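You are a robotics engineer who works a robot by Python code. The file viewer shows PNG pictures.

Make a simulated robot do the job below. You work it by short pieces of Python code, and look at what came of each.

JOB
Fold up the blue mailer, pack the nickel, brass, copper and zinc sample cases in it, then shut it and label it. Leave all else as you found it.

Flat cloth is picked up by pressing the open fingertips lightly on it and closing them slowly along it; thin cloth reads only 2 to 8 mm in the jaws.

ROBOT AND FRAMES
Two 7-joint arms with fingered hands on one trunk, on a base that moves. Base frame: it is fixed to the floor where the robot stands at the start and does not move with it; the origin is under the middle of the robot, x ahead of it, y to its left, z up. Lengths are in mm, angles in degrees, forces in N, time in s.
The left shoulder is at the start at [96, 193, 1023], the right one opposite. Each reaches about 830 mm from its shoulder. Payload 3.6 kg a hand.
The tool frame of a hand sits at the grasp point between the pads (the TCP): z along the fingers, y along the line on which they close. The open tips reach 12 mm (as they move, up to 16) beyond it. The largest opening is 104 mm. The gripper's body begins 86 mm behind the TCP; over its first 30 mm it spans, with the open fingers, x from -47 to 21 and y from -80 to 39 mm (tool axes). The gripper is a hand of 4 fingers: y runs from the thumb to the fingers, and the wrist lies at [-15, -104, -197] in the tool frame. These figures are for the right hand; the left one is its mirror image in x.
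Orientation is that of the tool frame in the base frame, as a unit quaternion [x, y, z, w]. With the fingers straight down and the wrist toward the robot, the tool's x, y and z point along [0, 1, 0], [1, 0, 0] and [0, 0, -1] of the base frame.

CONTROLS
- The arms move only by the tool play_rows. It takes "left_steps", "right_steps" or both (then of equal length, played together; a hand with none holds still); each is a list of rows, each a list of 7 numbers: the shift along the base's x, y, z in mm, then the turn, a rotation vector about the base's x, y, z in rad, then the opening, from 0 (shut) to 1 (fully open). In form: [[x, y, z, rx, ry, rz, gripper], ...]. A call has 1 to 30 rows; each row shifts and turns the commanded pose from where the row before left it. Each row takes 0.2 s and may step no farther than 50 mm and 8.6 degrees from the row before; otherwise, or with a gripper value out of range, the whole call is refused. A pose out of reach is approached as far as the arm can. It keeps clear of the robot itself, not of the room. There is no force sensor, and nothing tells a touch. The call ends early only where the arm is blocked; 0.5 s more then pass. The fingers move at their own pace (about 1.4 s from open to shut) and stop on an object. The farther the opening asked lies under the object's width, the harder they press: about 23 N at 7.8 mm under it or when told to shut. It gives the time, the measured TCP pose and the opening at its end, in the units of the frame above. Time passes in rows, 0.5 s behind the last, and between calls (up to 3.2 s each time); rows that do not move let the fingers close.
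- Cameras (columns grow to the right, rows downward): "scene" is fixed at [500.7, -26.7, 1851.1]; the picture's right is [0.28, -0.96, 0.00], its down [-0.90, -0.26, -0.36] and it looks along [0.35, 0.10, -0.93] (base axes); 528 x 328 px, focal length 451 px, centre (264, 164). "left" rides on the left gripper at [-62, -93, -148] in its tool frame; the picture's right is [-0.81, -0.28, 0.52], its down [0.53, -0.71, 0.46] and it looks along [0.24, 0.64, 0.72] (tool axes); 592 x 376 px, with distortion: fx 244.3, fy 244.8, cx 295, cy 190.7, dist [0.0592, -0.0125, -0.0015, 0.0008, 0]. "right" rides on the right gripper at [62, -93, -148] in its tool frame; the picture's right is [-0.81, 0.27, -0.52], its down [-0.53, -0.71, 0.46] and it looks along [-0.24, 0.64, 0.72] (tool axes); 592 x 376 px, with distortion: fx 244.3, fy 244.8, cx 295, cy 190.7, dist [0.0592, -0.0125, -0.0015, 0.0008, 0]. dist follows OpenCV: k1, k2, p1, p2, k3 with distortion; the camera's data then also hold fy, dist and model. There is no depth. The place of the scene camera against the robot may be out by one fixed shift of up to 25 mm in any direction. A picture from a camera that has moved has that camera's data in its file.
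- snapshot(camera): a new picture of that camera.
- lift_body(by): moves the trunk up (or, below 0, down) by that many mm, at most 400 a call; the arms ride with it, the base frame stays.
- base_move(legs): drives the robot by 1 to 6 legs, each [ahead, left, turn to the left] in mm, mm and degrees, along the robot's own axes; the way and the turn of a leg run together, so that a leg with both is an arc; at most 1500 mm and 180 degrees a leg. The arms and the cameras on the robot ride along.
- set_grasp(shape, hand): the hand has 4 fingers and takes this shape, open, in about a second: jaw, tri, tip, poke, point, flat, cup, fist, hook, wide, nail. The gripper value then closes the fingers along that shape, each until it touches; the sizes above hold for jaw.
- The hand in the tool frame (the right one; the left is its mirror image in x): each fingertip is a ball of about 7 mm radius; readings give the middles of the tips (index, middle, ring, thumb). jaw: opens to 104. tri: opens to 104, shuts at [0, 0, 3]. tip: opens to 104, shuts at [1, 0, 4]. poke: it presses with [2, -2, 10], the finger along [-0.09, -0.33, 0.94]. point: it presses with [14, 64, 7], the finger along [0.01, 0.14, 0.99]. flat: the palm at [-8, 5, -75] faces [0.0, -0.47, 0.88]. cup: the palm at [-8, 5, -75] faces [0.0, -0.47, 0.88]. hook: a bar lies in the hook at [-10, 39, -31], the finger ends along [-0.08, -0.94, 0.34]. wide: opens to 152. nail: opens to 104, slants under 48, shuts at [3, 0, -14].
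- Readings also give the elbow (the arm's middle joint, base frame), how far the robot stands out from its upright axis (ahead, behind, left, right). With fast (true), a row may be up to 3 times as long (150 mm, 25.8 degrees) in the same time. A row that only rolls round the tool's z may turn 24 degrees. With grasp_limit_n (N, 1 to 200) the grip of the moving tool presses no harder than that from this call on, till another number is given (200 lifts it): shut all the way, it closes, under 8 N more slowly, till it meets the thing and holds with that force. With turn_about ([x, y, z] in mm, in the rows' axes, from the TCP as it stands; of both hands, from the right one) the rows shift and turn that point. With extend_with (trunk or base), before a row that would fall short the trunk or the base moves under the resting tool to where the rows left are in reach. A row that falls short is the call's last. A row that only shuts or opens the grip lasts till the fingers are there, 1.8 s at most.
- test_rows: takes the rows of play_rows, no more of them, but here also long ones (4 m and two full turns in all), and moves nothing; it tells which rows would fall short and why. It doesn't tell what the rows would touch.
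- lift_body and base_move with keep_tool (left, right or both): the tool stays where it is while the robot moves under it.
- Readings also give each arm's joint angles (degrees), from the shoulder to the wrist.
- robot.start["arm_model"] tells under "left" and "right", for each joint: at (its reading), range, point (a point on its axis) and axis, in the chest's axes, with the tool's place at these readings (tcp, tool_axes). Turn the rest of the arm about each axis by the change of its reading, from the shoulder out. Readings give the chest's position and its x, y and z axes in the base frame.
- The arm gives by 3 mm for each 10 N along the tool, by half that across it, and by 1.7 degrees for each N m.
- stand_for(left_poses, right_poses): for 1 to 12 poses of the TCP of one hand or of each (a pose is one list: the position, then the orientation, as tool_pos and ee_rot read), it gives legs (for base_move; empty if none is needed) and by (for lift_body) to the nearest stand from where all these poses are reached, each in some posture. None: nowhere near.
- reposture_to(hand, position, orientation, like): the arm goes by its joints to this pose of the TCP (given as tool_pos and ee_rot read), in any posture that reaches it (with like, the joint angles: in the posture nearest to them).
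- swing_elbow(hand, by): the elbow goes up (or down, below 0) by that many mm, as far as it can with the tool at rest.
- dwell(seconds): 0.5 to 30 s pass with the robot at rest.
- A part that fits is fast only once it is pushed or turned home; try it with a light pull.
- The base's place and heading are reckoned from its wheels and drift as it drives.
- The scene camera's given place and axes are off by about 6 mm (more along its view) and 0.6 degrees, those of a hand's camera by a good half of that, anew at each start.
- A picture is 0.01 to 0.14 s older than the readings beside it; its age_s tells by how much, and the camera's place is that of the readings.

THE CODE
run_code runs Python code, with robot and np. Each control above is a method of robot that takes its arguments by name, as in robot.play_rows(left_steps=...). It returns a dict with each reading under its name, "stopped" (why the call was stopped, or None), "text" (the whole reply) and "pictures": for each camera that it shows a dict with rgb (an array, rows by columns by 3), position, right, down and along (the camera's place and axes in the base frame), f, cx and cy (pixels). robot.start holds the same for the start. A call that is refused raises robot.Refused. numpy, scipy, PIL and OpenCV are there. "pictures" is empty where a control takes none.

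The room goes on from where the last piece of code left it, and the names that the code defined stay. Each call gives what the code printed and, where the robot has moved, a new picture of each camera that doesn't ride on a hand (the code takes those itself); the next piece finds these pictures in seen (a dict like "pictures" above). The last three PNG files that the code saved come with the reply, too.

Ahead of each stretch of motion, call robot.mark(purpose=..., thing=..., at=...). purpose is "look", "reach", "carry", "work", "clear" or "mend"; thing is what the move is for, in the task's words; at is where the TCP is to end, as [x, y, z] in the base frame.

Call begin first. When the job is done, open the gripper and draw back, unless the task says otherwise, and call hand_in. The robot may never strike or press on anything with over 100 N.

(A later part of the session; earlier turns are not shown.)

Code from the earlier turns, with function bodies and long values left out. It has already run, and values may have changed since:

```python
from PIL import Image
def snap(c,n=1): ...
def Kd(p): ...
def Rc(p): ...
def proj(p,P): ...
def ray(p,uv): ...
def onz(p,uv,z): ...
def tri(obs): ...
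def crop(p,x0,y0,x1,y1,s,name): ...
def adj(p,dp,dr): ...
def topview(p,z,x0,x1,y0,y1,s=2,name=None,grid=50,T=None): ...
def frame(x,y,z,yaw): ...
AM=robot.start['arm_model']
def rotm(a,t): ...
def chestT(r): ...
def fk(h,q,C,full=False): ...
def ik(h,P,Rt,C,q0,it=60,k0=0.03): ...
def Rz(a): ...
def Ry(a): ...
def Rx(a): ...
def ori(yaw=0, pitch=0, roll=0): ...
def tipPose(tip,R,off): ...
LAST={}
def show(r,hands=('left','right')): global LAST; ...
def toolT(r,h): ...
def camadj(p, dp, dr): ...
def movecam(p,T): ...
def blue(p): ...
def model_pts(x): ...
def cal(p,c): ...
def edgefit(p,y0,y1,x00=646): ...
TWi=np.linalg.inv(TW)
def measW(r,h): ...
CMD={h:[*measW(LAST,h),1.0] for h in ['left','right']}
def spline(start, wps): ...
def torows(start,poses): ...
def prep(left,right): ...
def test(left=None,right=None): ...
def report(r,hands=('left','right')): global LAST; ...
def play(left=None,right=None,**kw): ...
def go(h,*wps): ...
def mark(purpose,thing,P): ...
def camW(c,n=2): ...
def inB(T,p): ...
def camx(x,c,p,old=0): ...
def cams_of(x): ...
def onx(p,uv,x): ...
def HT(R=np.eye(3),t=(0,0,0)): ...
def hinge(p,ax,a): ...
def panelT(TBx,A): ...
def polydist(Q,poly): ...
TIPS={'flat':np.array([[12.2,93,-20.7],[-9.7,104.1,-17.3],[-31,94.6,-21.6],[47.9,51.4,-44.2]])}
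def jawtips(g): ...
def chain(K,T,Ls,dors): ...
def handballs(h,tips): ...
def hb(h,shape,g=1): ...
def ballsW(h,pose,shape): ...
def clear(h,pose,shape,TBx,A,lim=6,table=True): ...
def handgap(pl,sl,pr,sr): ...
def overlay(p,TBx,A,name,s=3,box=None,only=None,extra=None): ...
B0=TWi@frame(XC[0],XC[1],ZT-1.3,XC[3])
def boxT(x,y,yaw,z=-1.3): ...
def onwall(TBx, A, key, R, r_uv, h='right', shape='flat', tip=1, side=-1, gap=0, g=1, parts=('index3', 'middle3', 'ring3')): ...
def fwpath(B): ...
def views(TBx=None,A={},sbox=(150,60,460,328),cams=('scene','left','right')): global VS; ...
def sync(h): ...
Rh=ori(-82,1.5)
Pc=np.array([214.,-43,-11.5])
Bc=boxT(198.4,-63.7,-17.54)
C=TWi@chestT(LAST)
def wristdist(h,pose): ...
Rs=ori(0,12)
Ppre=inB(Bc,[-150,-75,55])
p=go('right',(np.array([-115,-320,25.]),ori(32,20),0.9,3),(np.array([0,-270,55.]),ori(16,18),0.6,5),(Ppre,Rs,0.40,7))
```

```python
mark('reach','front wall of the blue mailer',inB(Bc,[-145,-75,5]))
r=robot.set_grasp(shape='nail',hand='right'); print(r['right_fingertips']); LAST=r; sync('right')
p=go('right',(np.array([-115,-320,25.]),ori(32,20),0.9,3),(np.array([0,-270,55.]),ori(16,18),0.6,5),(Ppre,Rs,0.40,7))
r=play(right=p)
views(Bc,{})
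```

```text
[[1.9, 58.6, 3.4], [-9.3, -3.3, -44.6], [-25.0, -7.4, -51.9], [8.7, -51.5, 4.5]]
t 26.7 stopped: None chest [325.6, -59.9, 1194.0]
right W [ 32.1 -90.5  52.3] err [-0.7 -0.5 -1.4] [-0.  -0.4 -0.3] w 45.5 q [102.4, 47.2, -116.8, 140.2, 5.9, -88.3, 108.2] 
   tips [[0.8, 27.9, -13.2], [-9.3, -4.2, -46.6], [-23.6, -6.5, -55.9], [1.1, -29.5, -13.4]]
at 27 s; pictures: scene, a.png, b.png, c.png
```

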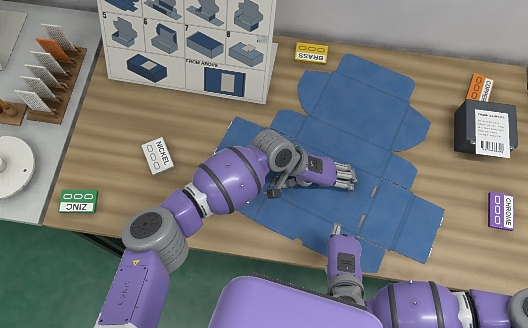

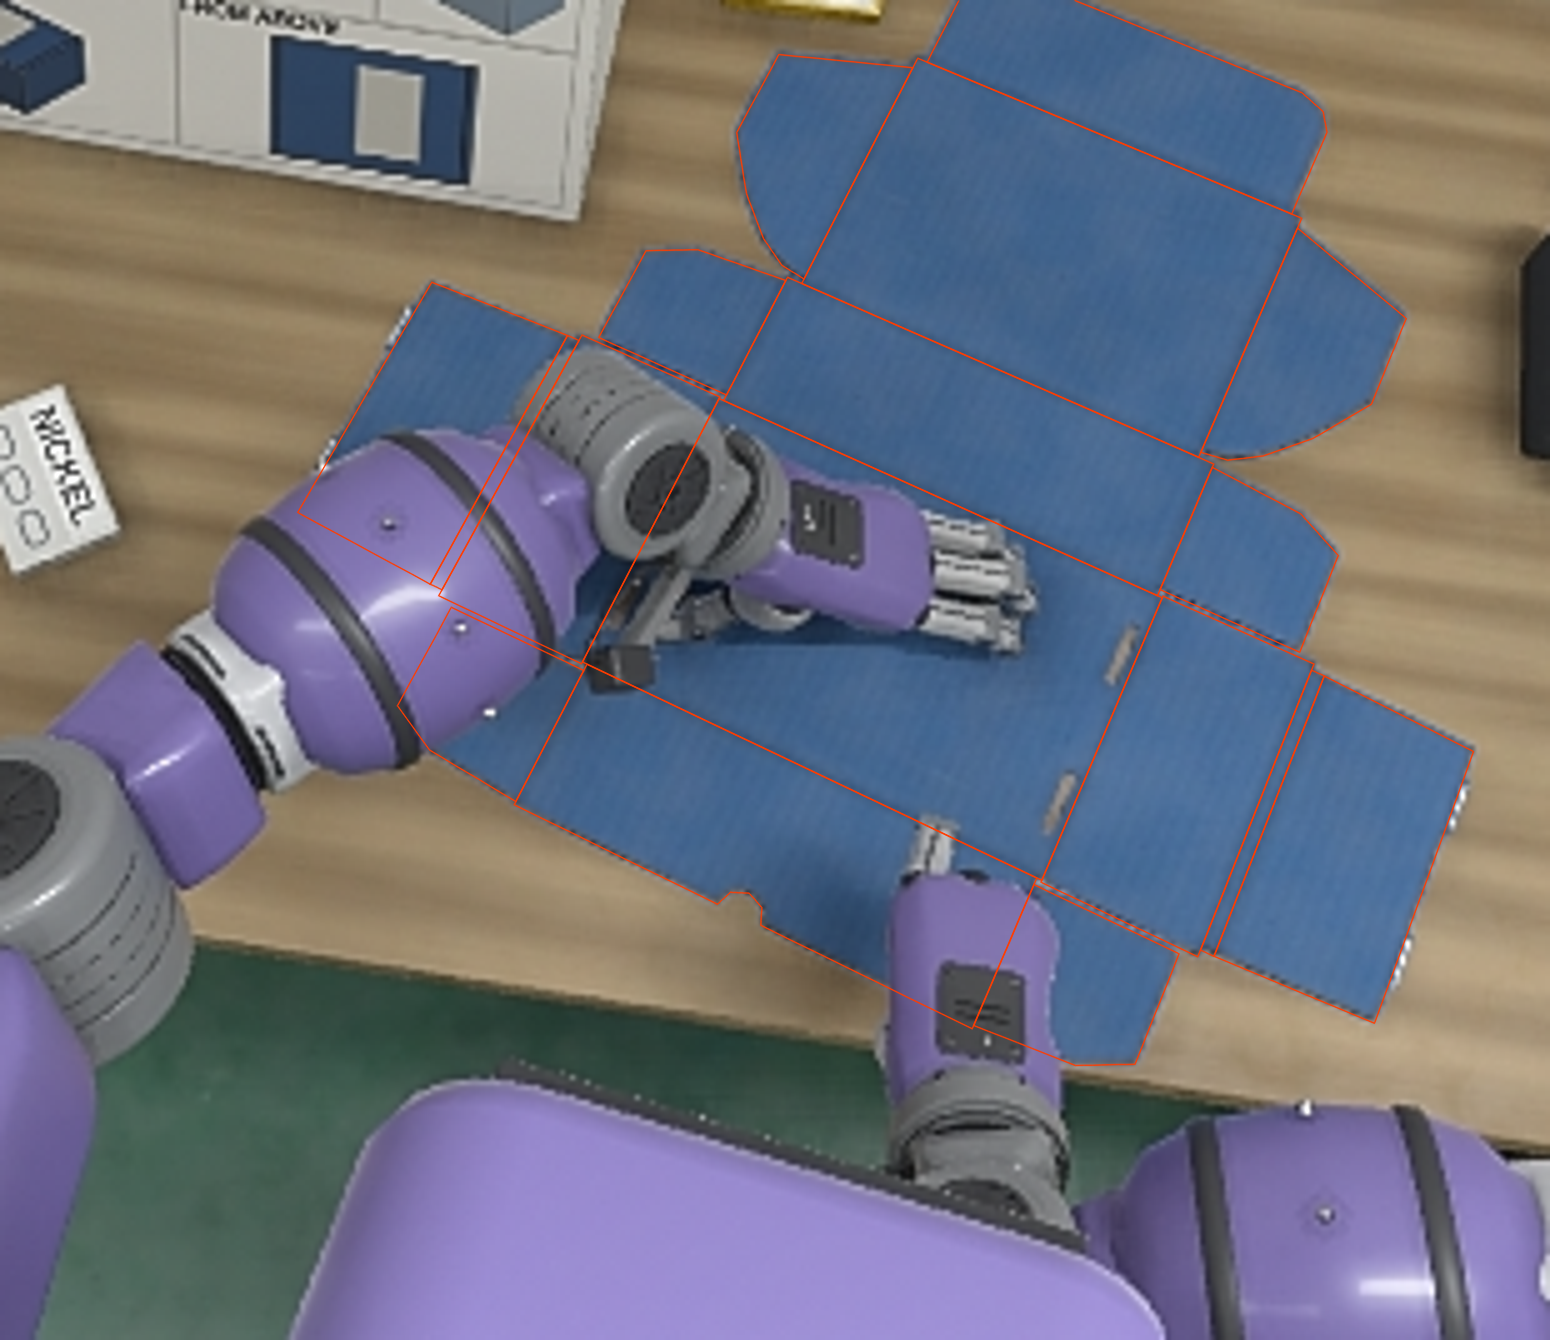

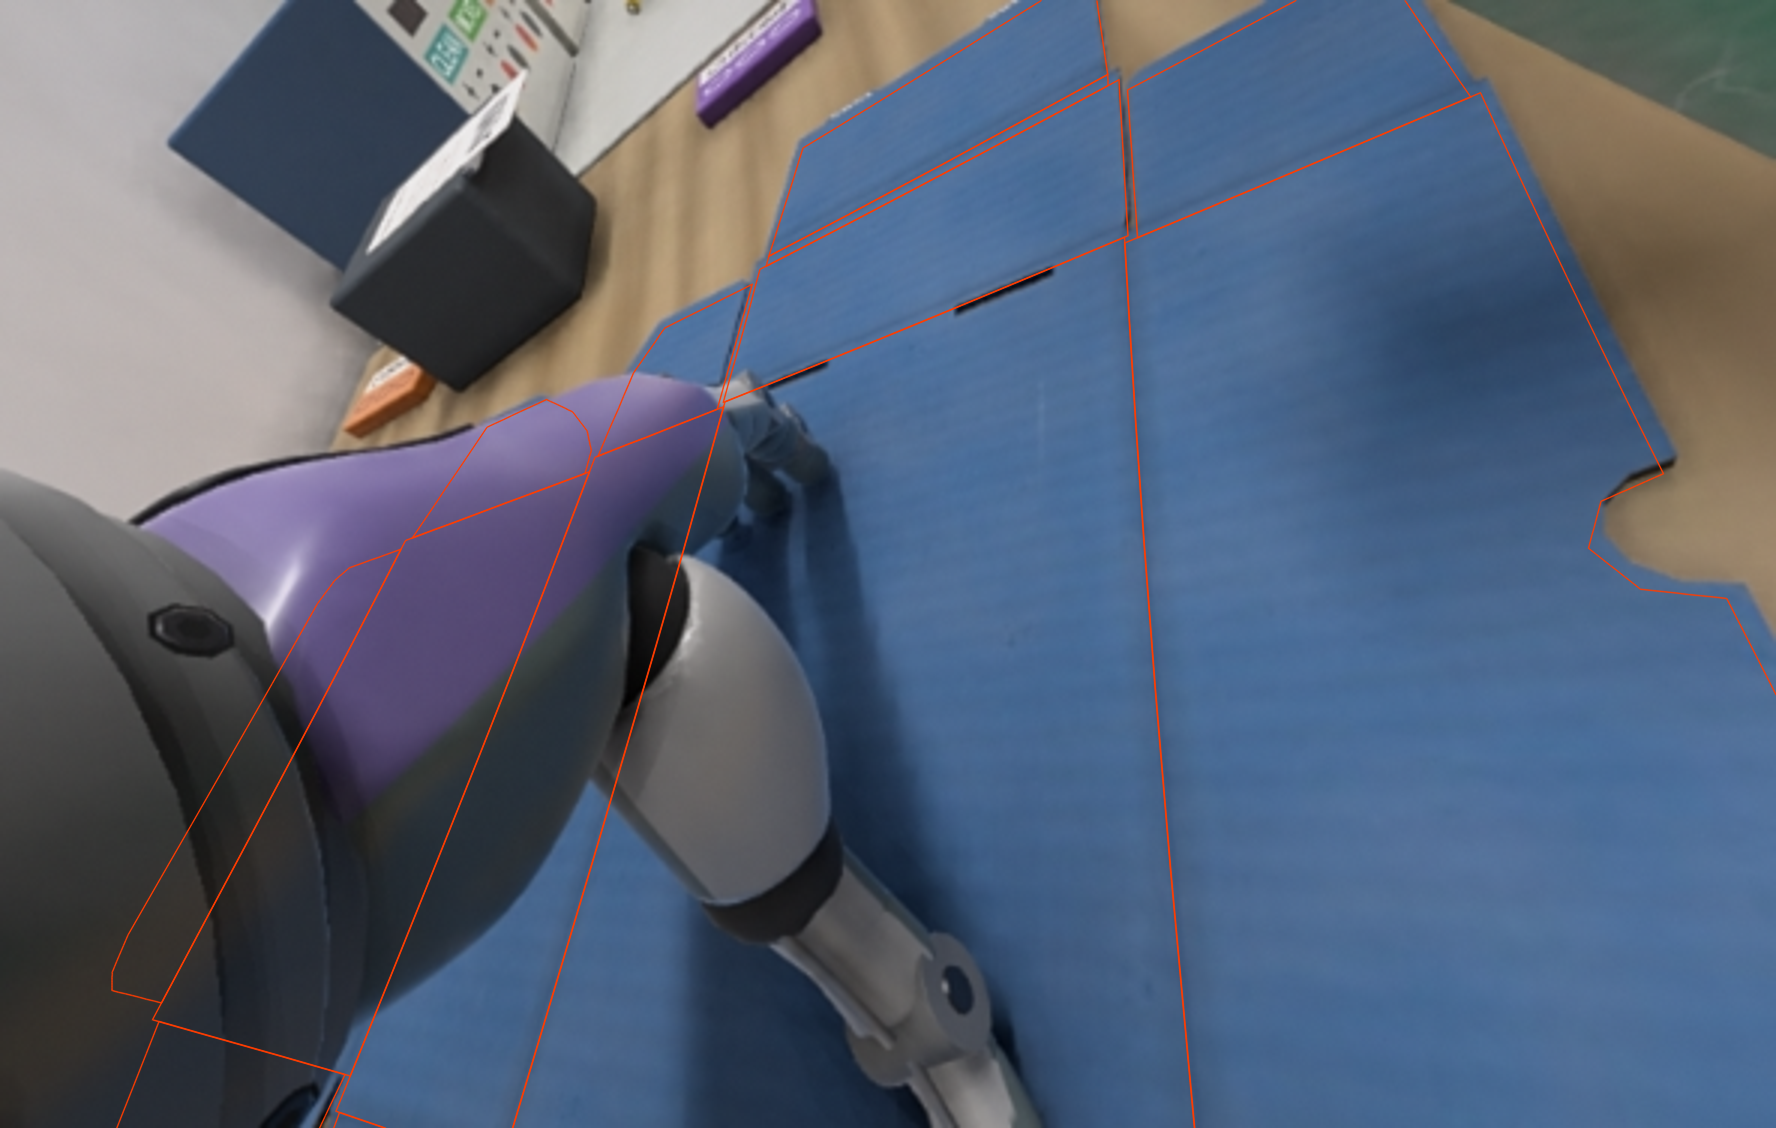

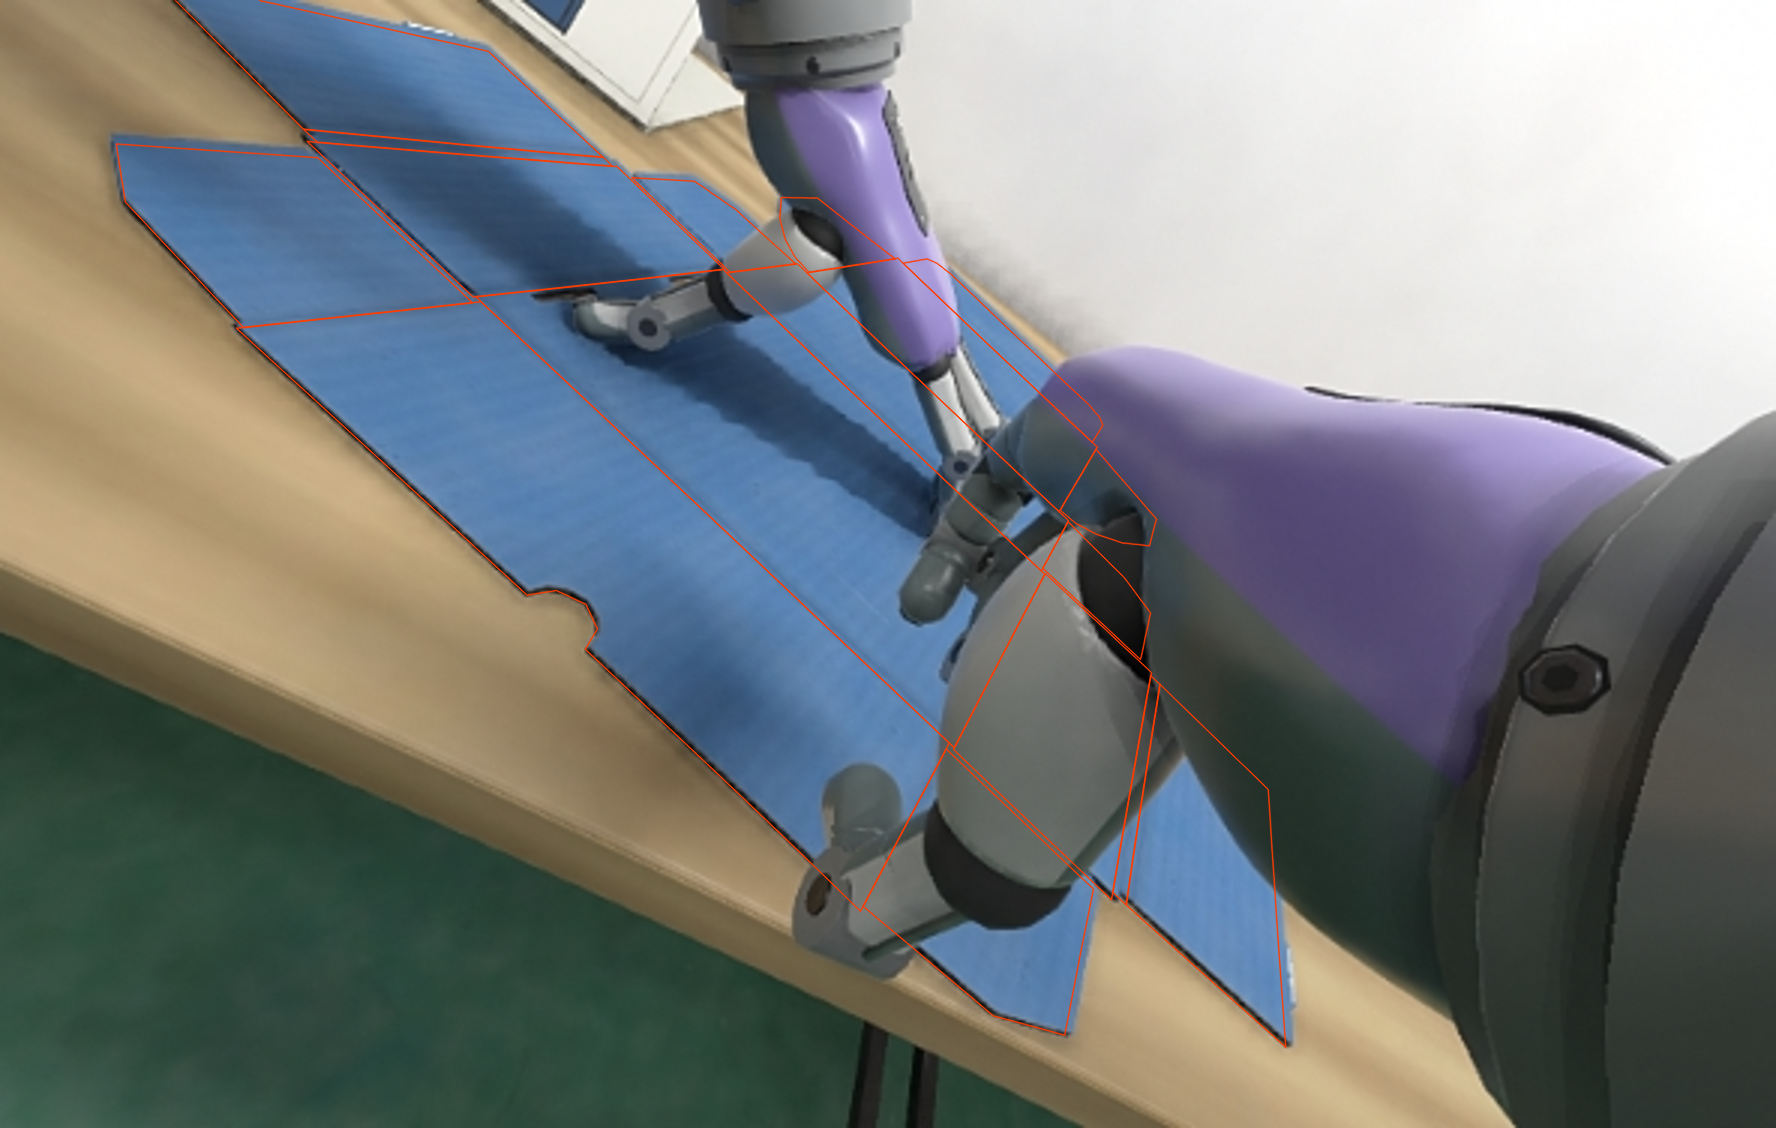

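```python
sync('right'); TR=HT(*measW(LAST,'right')[::-1]); cR=movecam(VS['right'],np.linalg.inv(TR))
print('IP',onx(cR,np.array([818,895])/3,11),'tip',onx(cR,np.array([862,803])/3,1))
NT=np.array([1.1,-29.5,-13.4]); Rs=ori(-10,8)
def thumbAt(B,u,v,w,R): 
    t=inB(B,[u,v,0]); t[2]=w; return t-R@NT
mark('work','front wall of the blue mailer',thumbAt(Bc,-150,-58,3,Rs))
p=go('right',(thumbAt(Bc,-172,-58,14,Rs),Rs,0.4,6),(thumbAt(Bc,-171,-58,3,Rs),Rs,0.4,3),(thumbAt(Bc,-157,-58,3,Rs),Rs,0.4,4))
r=play(right=p)
print('thumb in box',np.linalg.inv(Bc)@np.r_[measW(r,'right')[0]+measW(r,'right')[1]@np.array(r['right_fingertips'][3]),1])
views(Bc,{},cams=('left','right'))
```

```text
IP [ 11.  -56.9 -37.3] tip [  1.  -32.1 -19.3]
t 29.8 stopped: None chest [325.2, -59.8, 1194.4]
right W [ 59.9 -77.8  -4.9] err [-1.7  0.4  1.3] [ 0.3 -0.2  0.1] w 42.3 q [95.7, 38.8, -112.7, 125.3, 11.4, -88.1, 113.6] 
   tips [[0.8, 27.9, -13.2], [-9.3, -4.2, -46.6], [-25.4, -6.3, -54.6], [1.5, -28.9, -15.0]]
thumb in box [-158.5  -57.9    7.2    1. ]
at 30 s; pictures: scene, b.png, c.png
```

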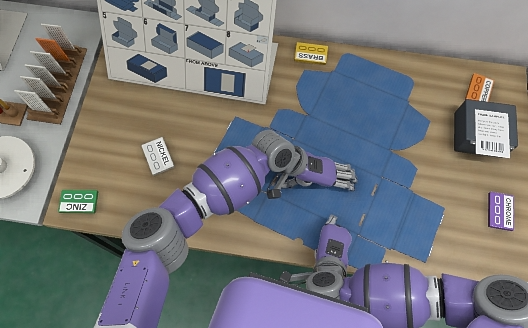

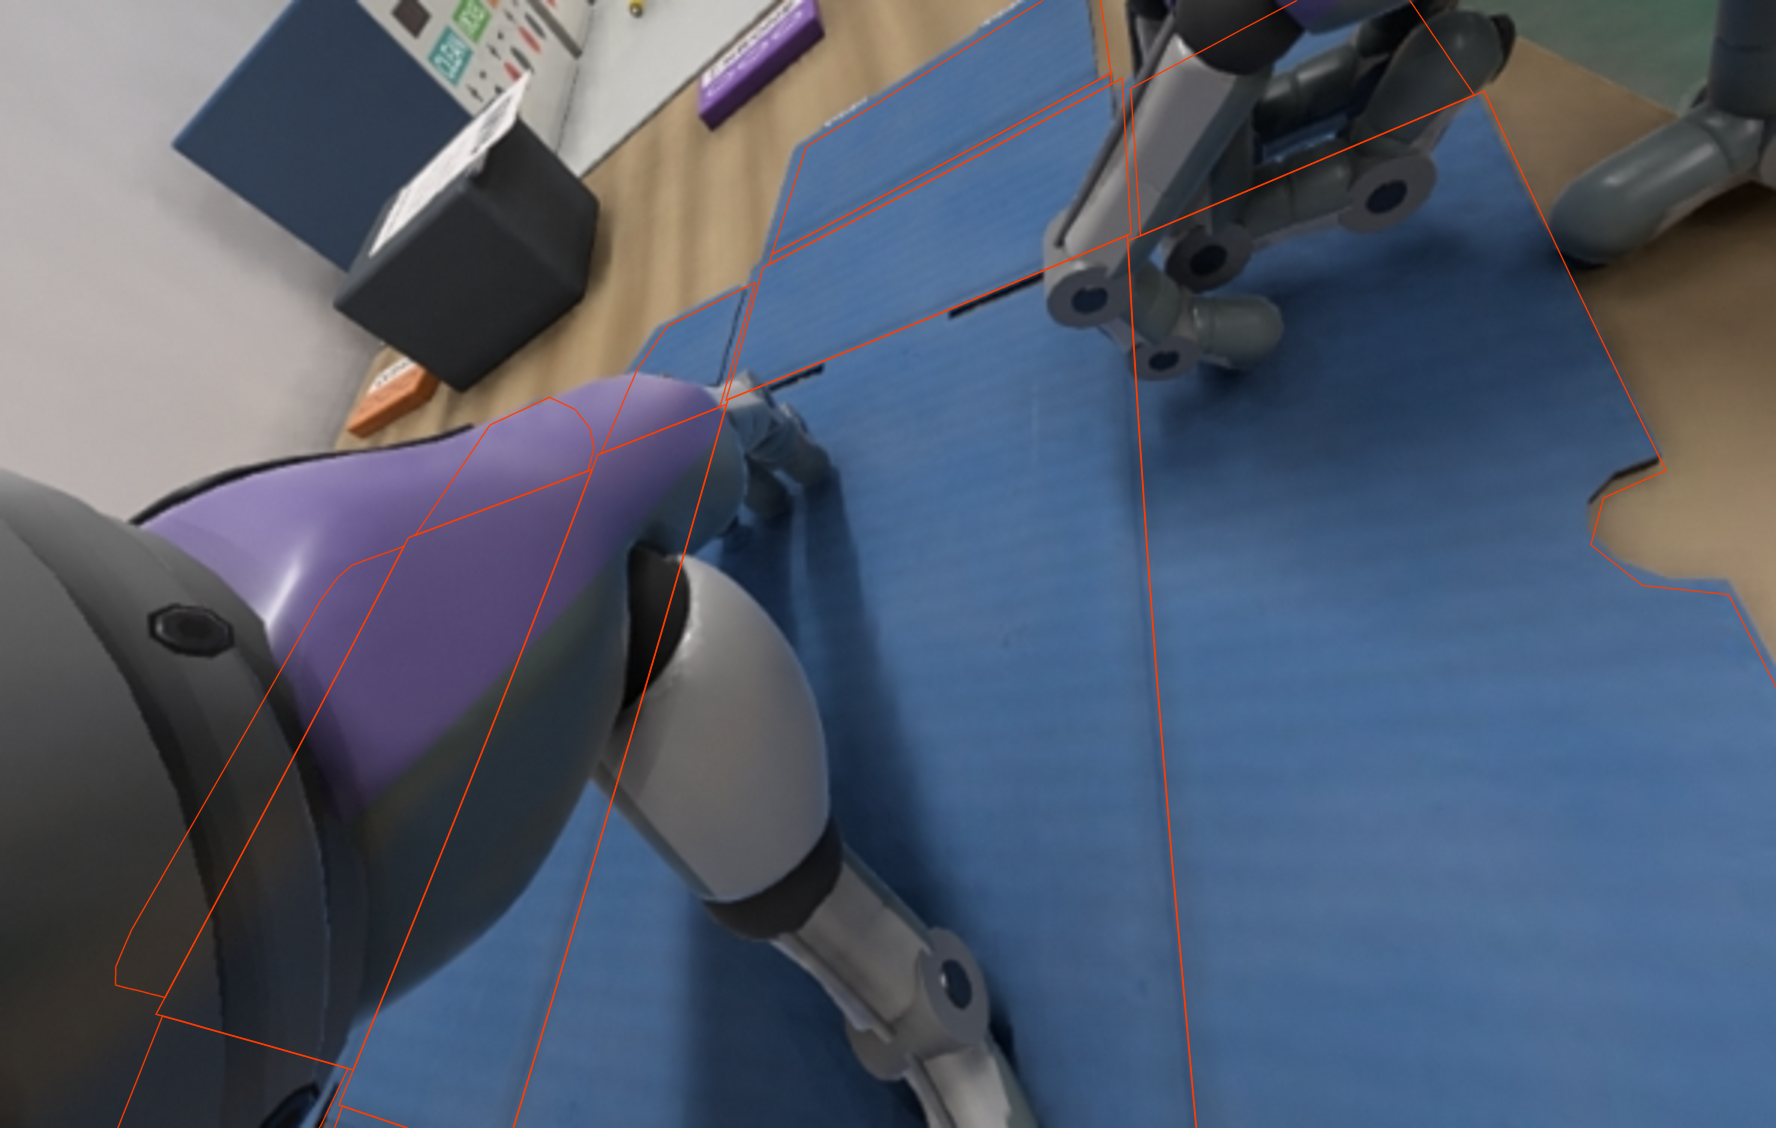

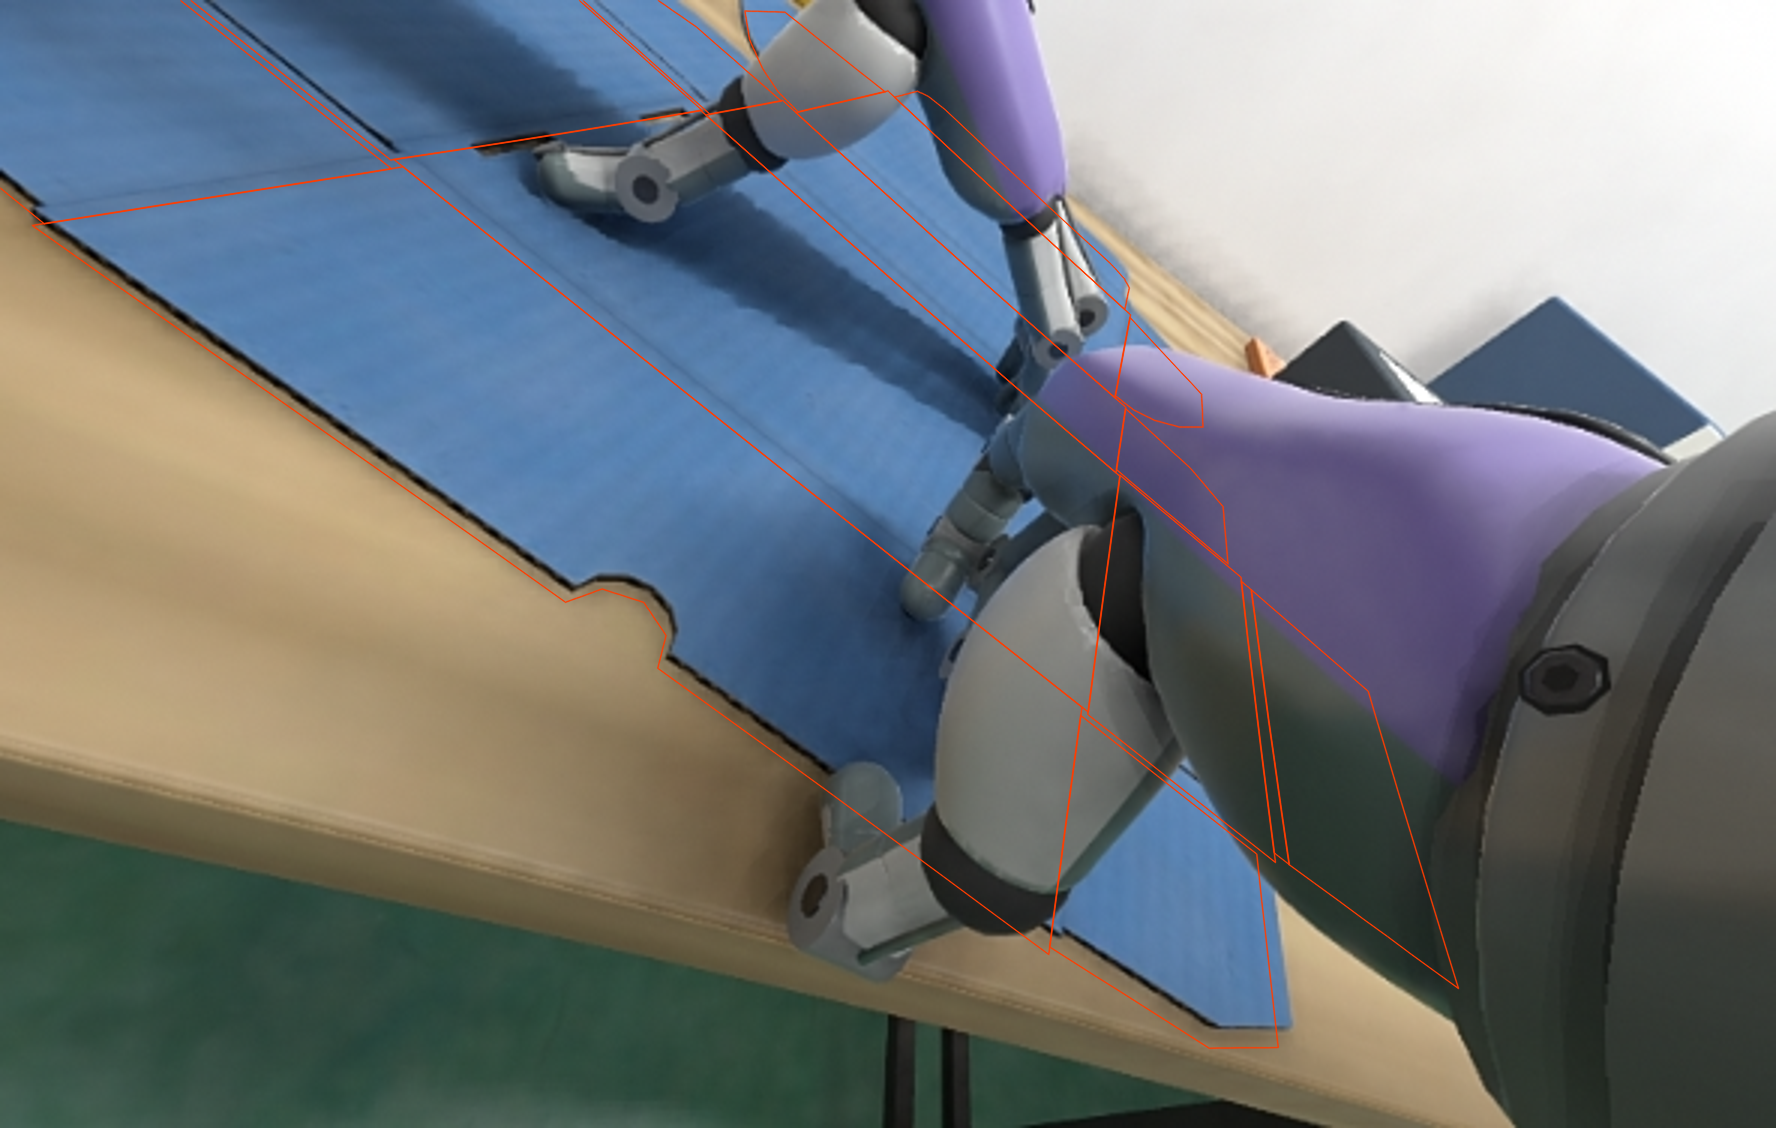

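```python
Lz=camW('left',8); Rz_=camW('right',8)
def cropg(p,x0,y0,x1,y1,s,name,gain=1.0,gam=1.0):
    a=np.clip((p['rgb'][y0:y1,x0:x1]/255.)**gam*gain,0,1)*255
    Image.fromarray(a.astype(np.uint8)).resize(((x1-x0)*s,(y1-y0)*s),Image.BICUBIC).save(name)
cropg(Lz,490,10,592,120,12,'a.png',1.5,0.7); cropg(Lz,340,50,450,140,12,'b.png',1.5,0.7); cropg(Rz_,160,30,240,90,16,'c.png',1.3,0.8)
```

```text
at 30 s; pictures: a.png, b.png, c.png
```

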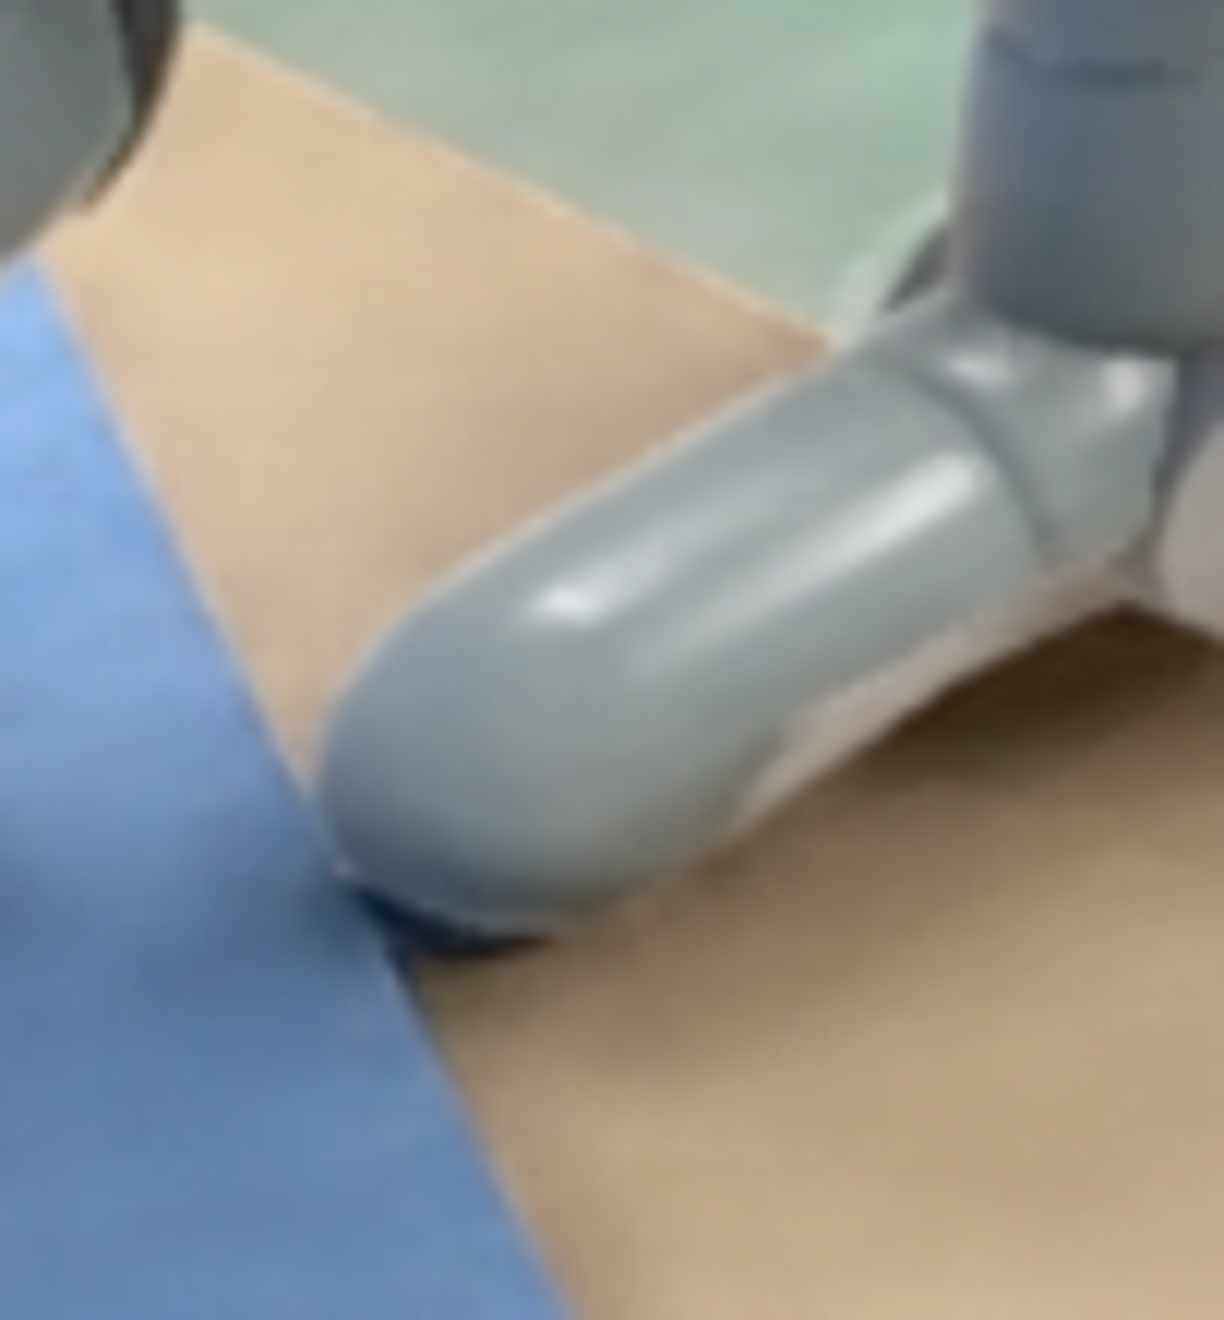

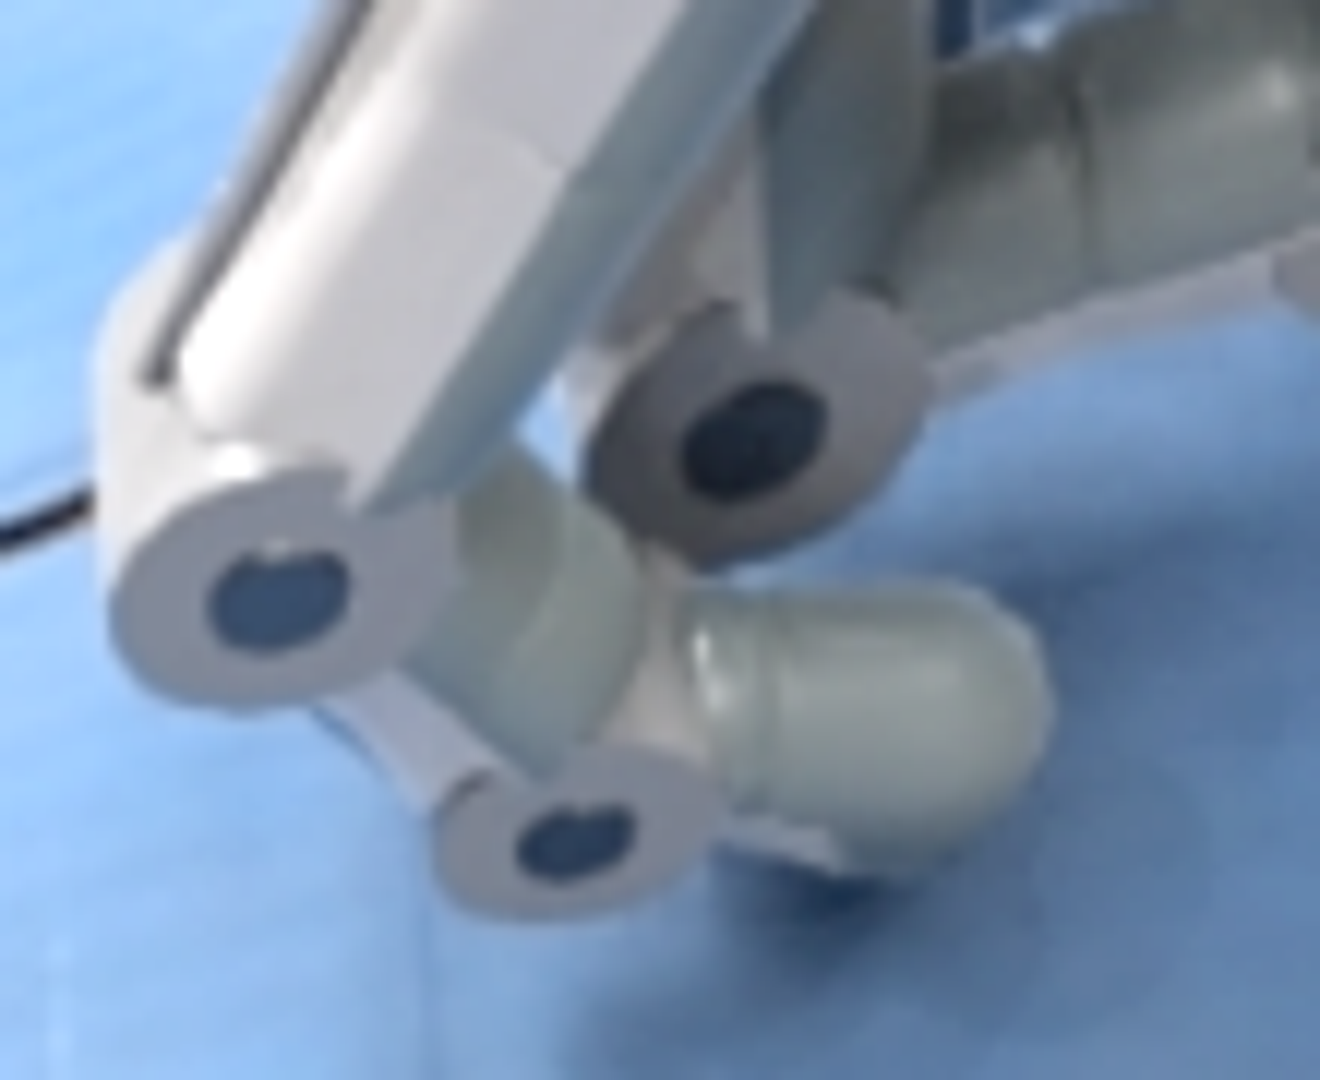

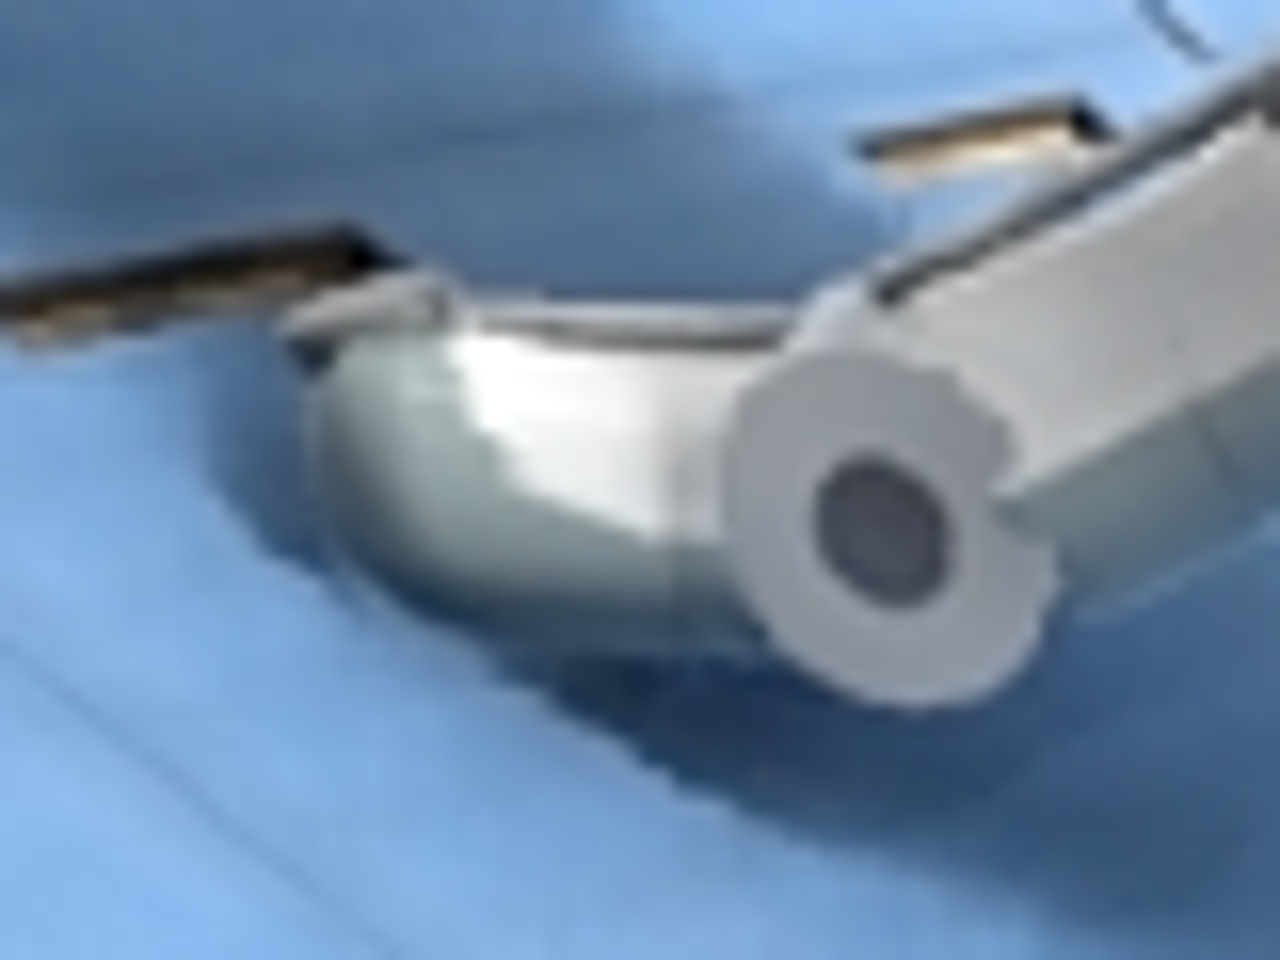

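```python
Bc=boxT(201.6,-64.2,-17.3)
P0,R0_,g0=CMD['right']; ud=Bc[:3,0]
def arc(th): 
    t=np.radians(th); return P0+ud*(77.5*(1-np.cos(t))+0.5)+np.array([0,0,77.5*np.sin(t)+1.5])
r=play(right=[(arc(t),R0_,0.4) for t in (1.5,4,8,13,18,22)])
views(Bc,{'F':22},cams=('left','right'))
```

```text
t 31.5 stopped: None chest [325.8, -60.1, 1193.7]
right W [ 67.7 -80.   26.1] err [0.2 0.  1.8] [ 0.3 -0.2  0.1] w 42.7 q [99.9, 40.1, -110.9, 128.3, 16.0, -89.3, 111.8] 
   tips [[0.8, 27.9, -13.2], [-9.3, -4.2, -46.6], [-25.4, -6.3, -54.6], [0.7, -28.7, -15.0]]
at 31 s; pictures: scene, b.png, c.png
```

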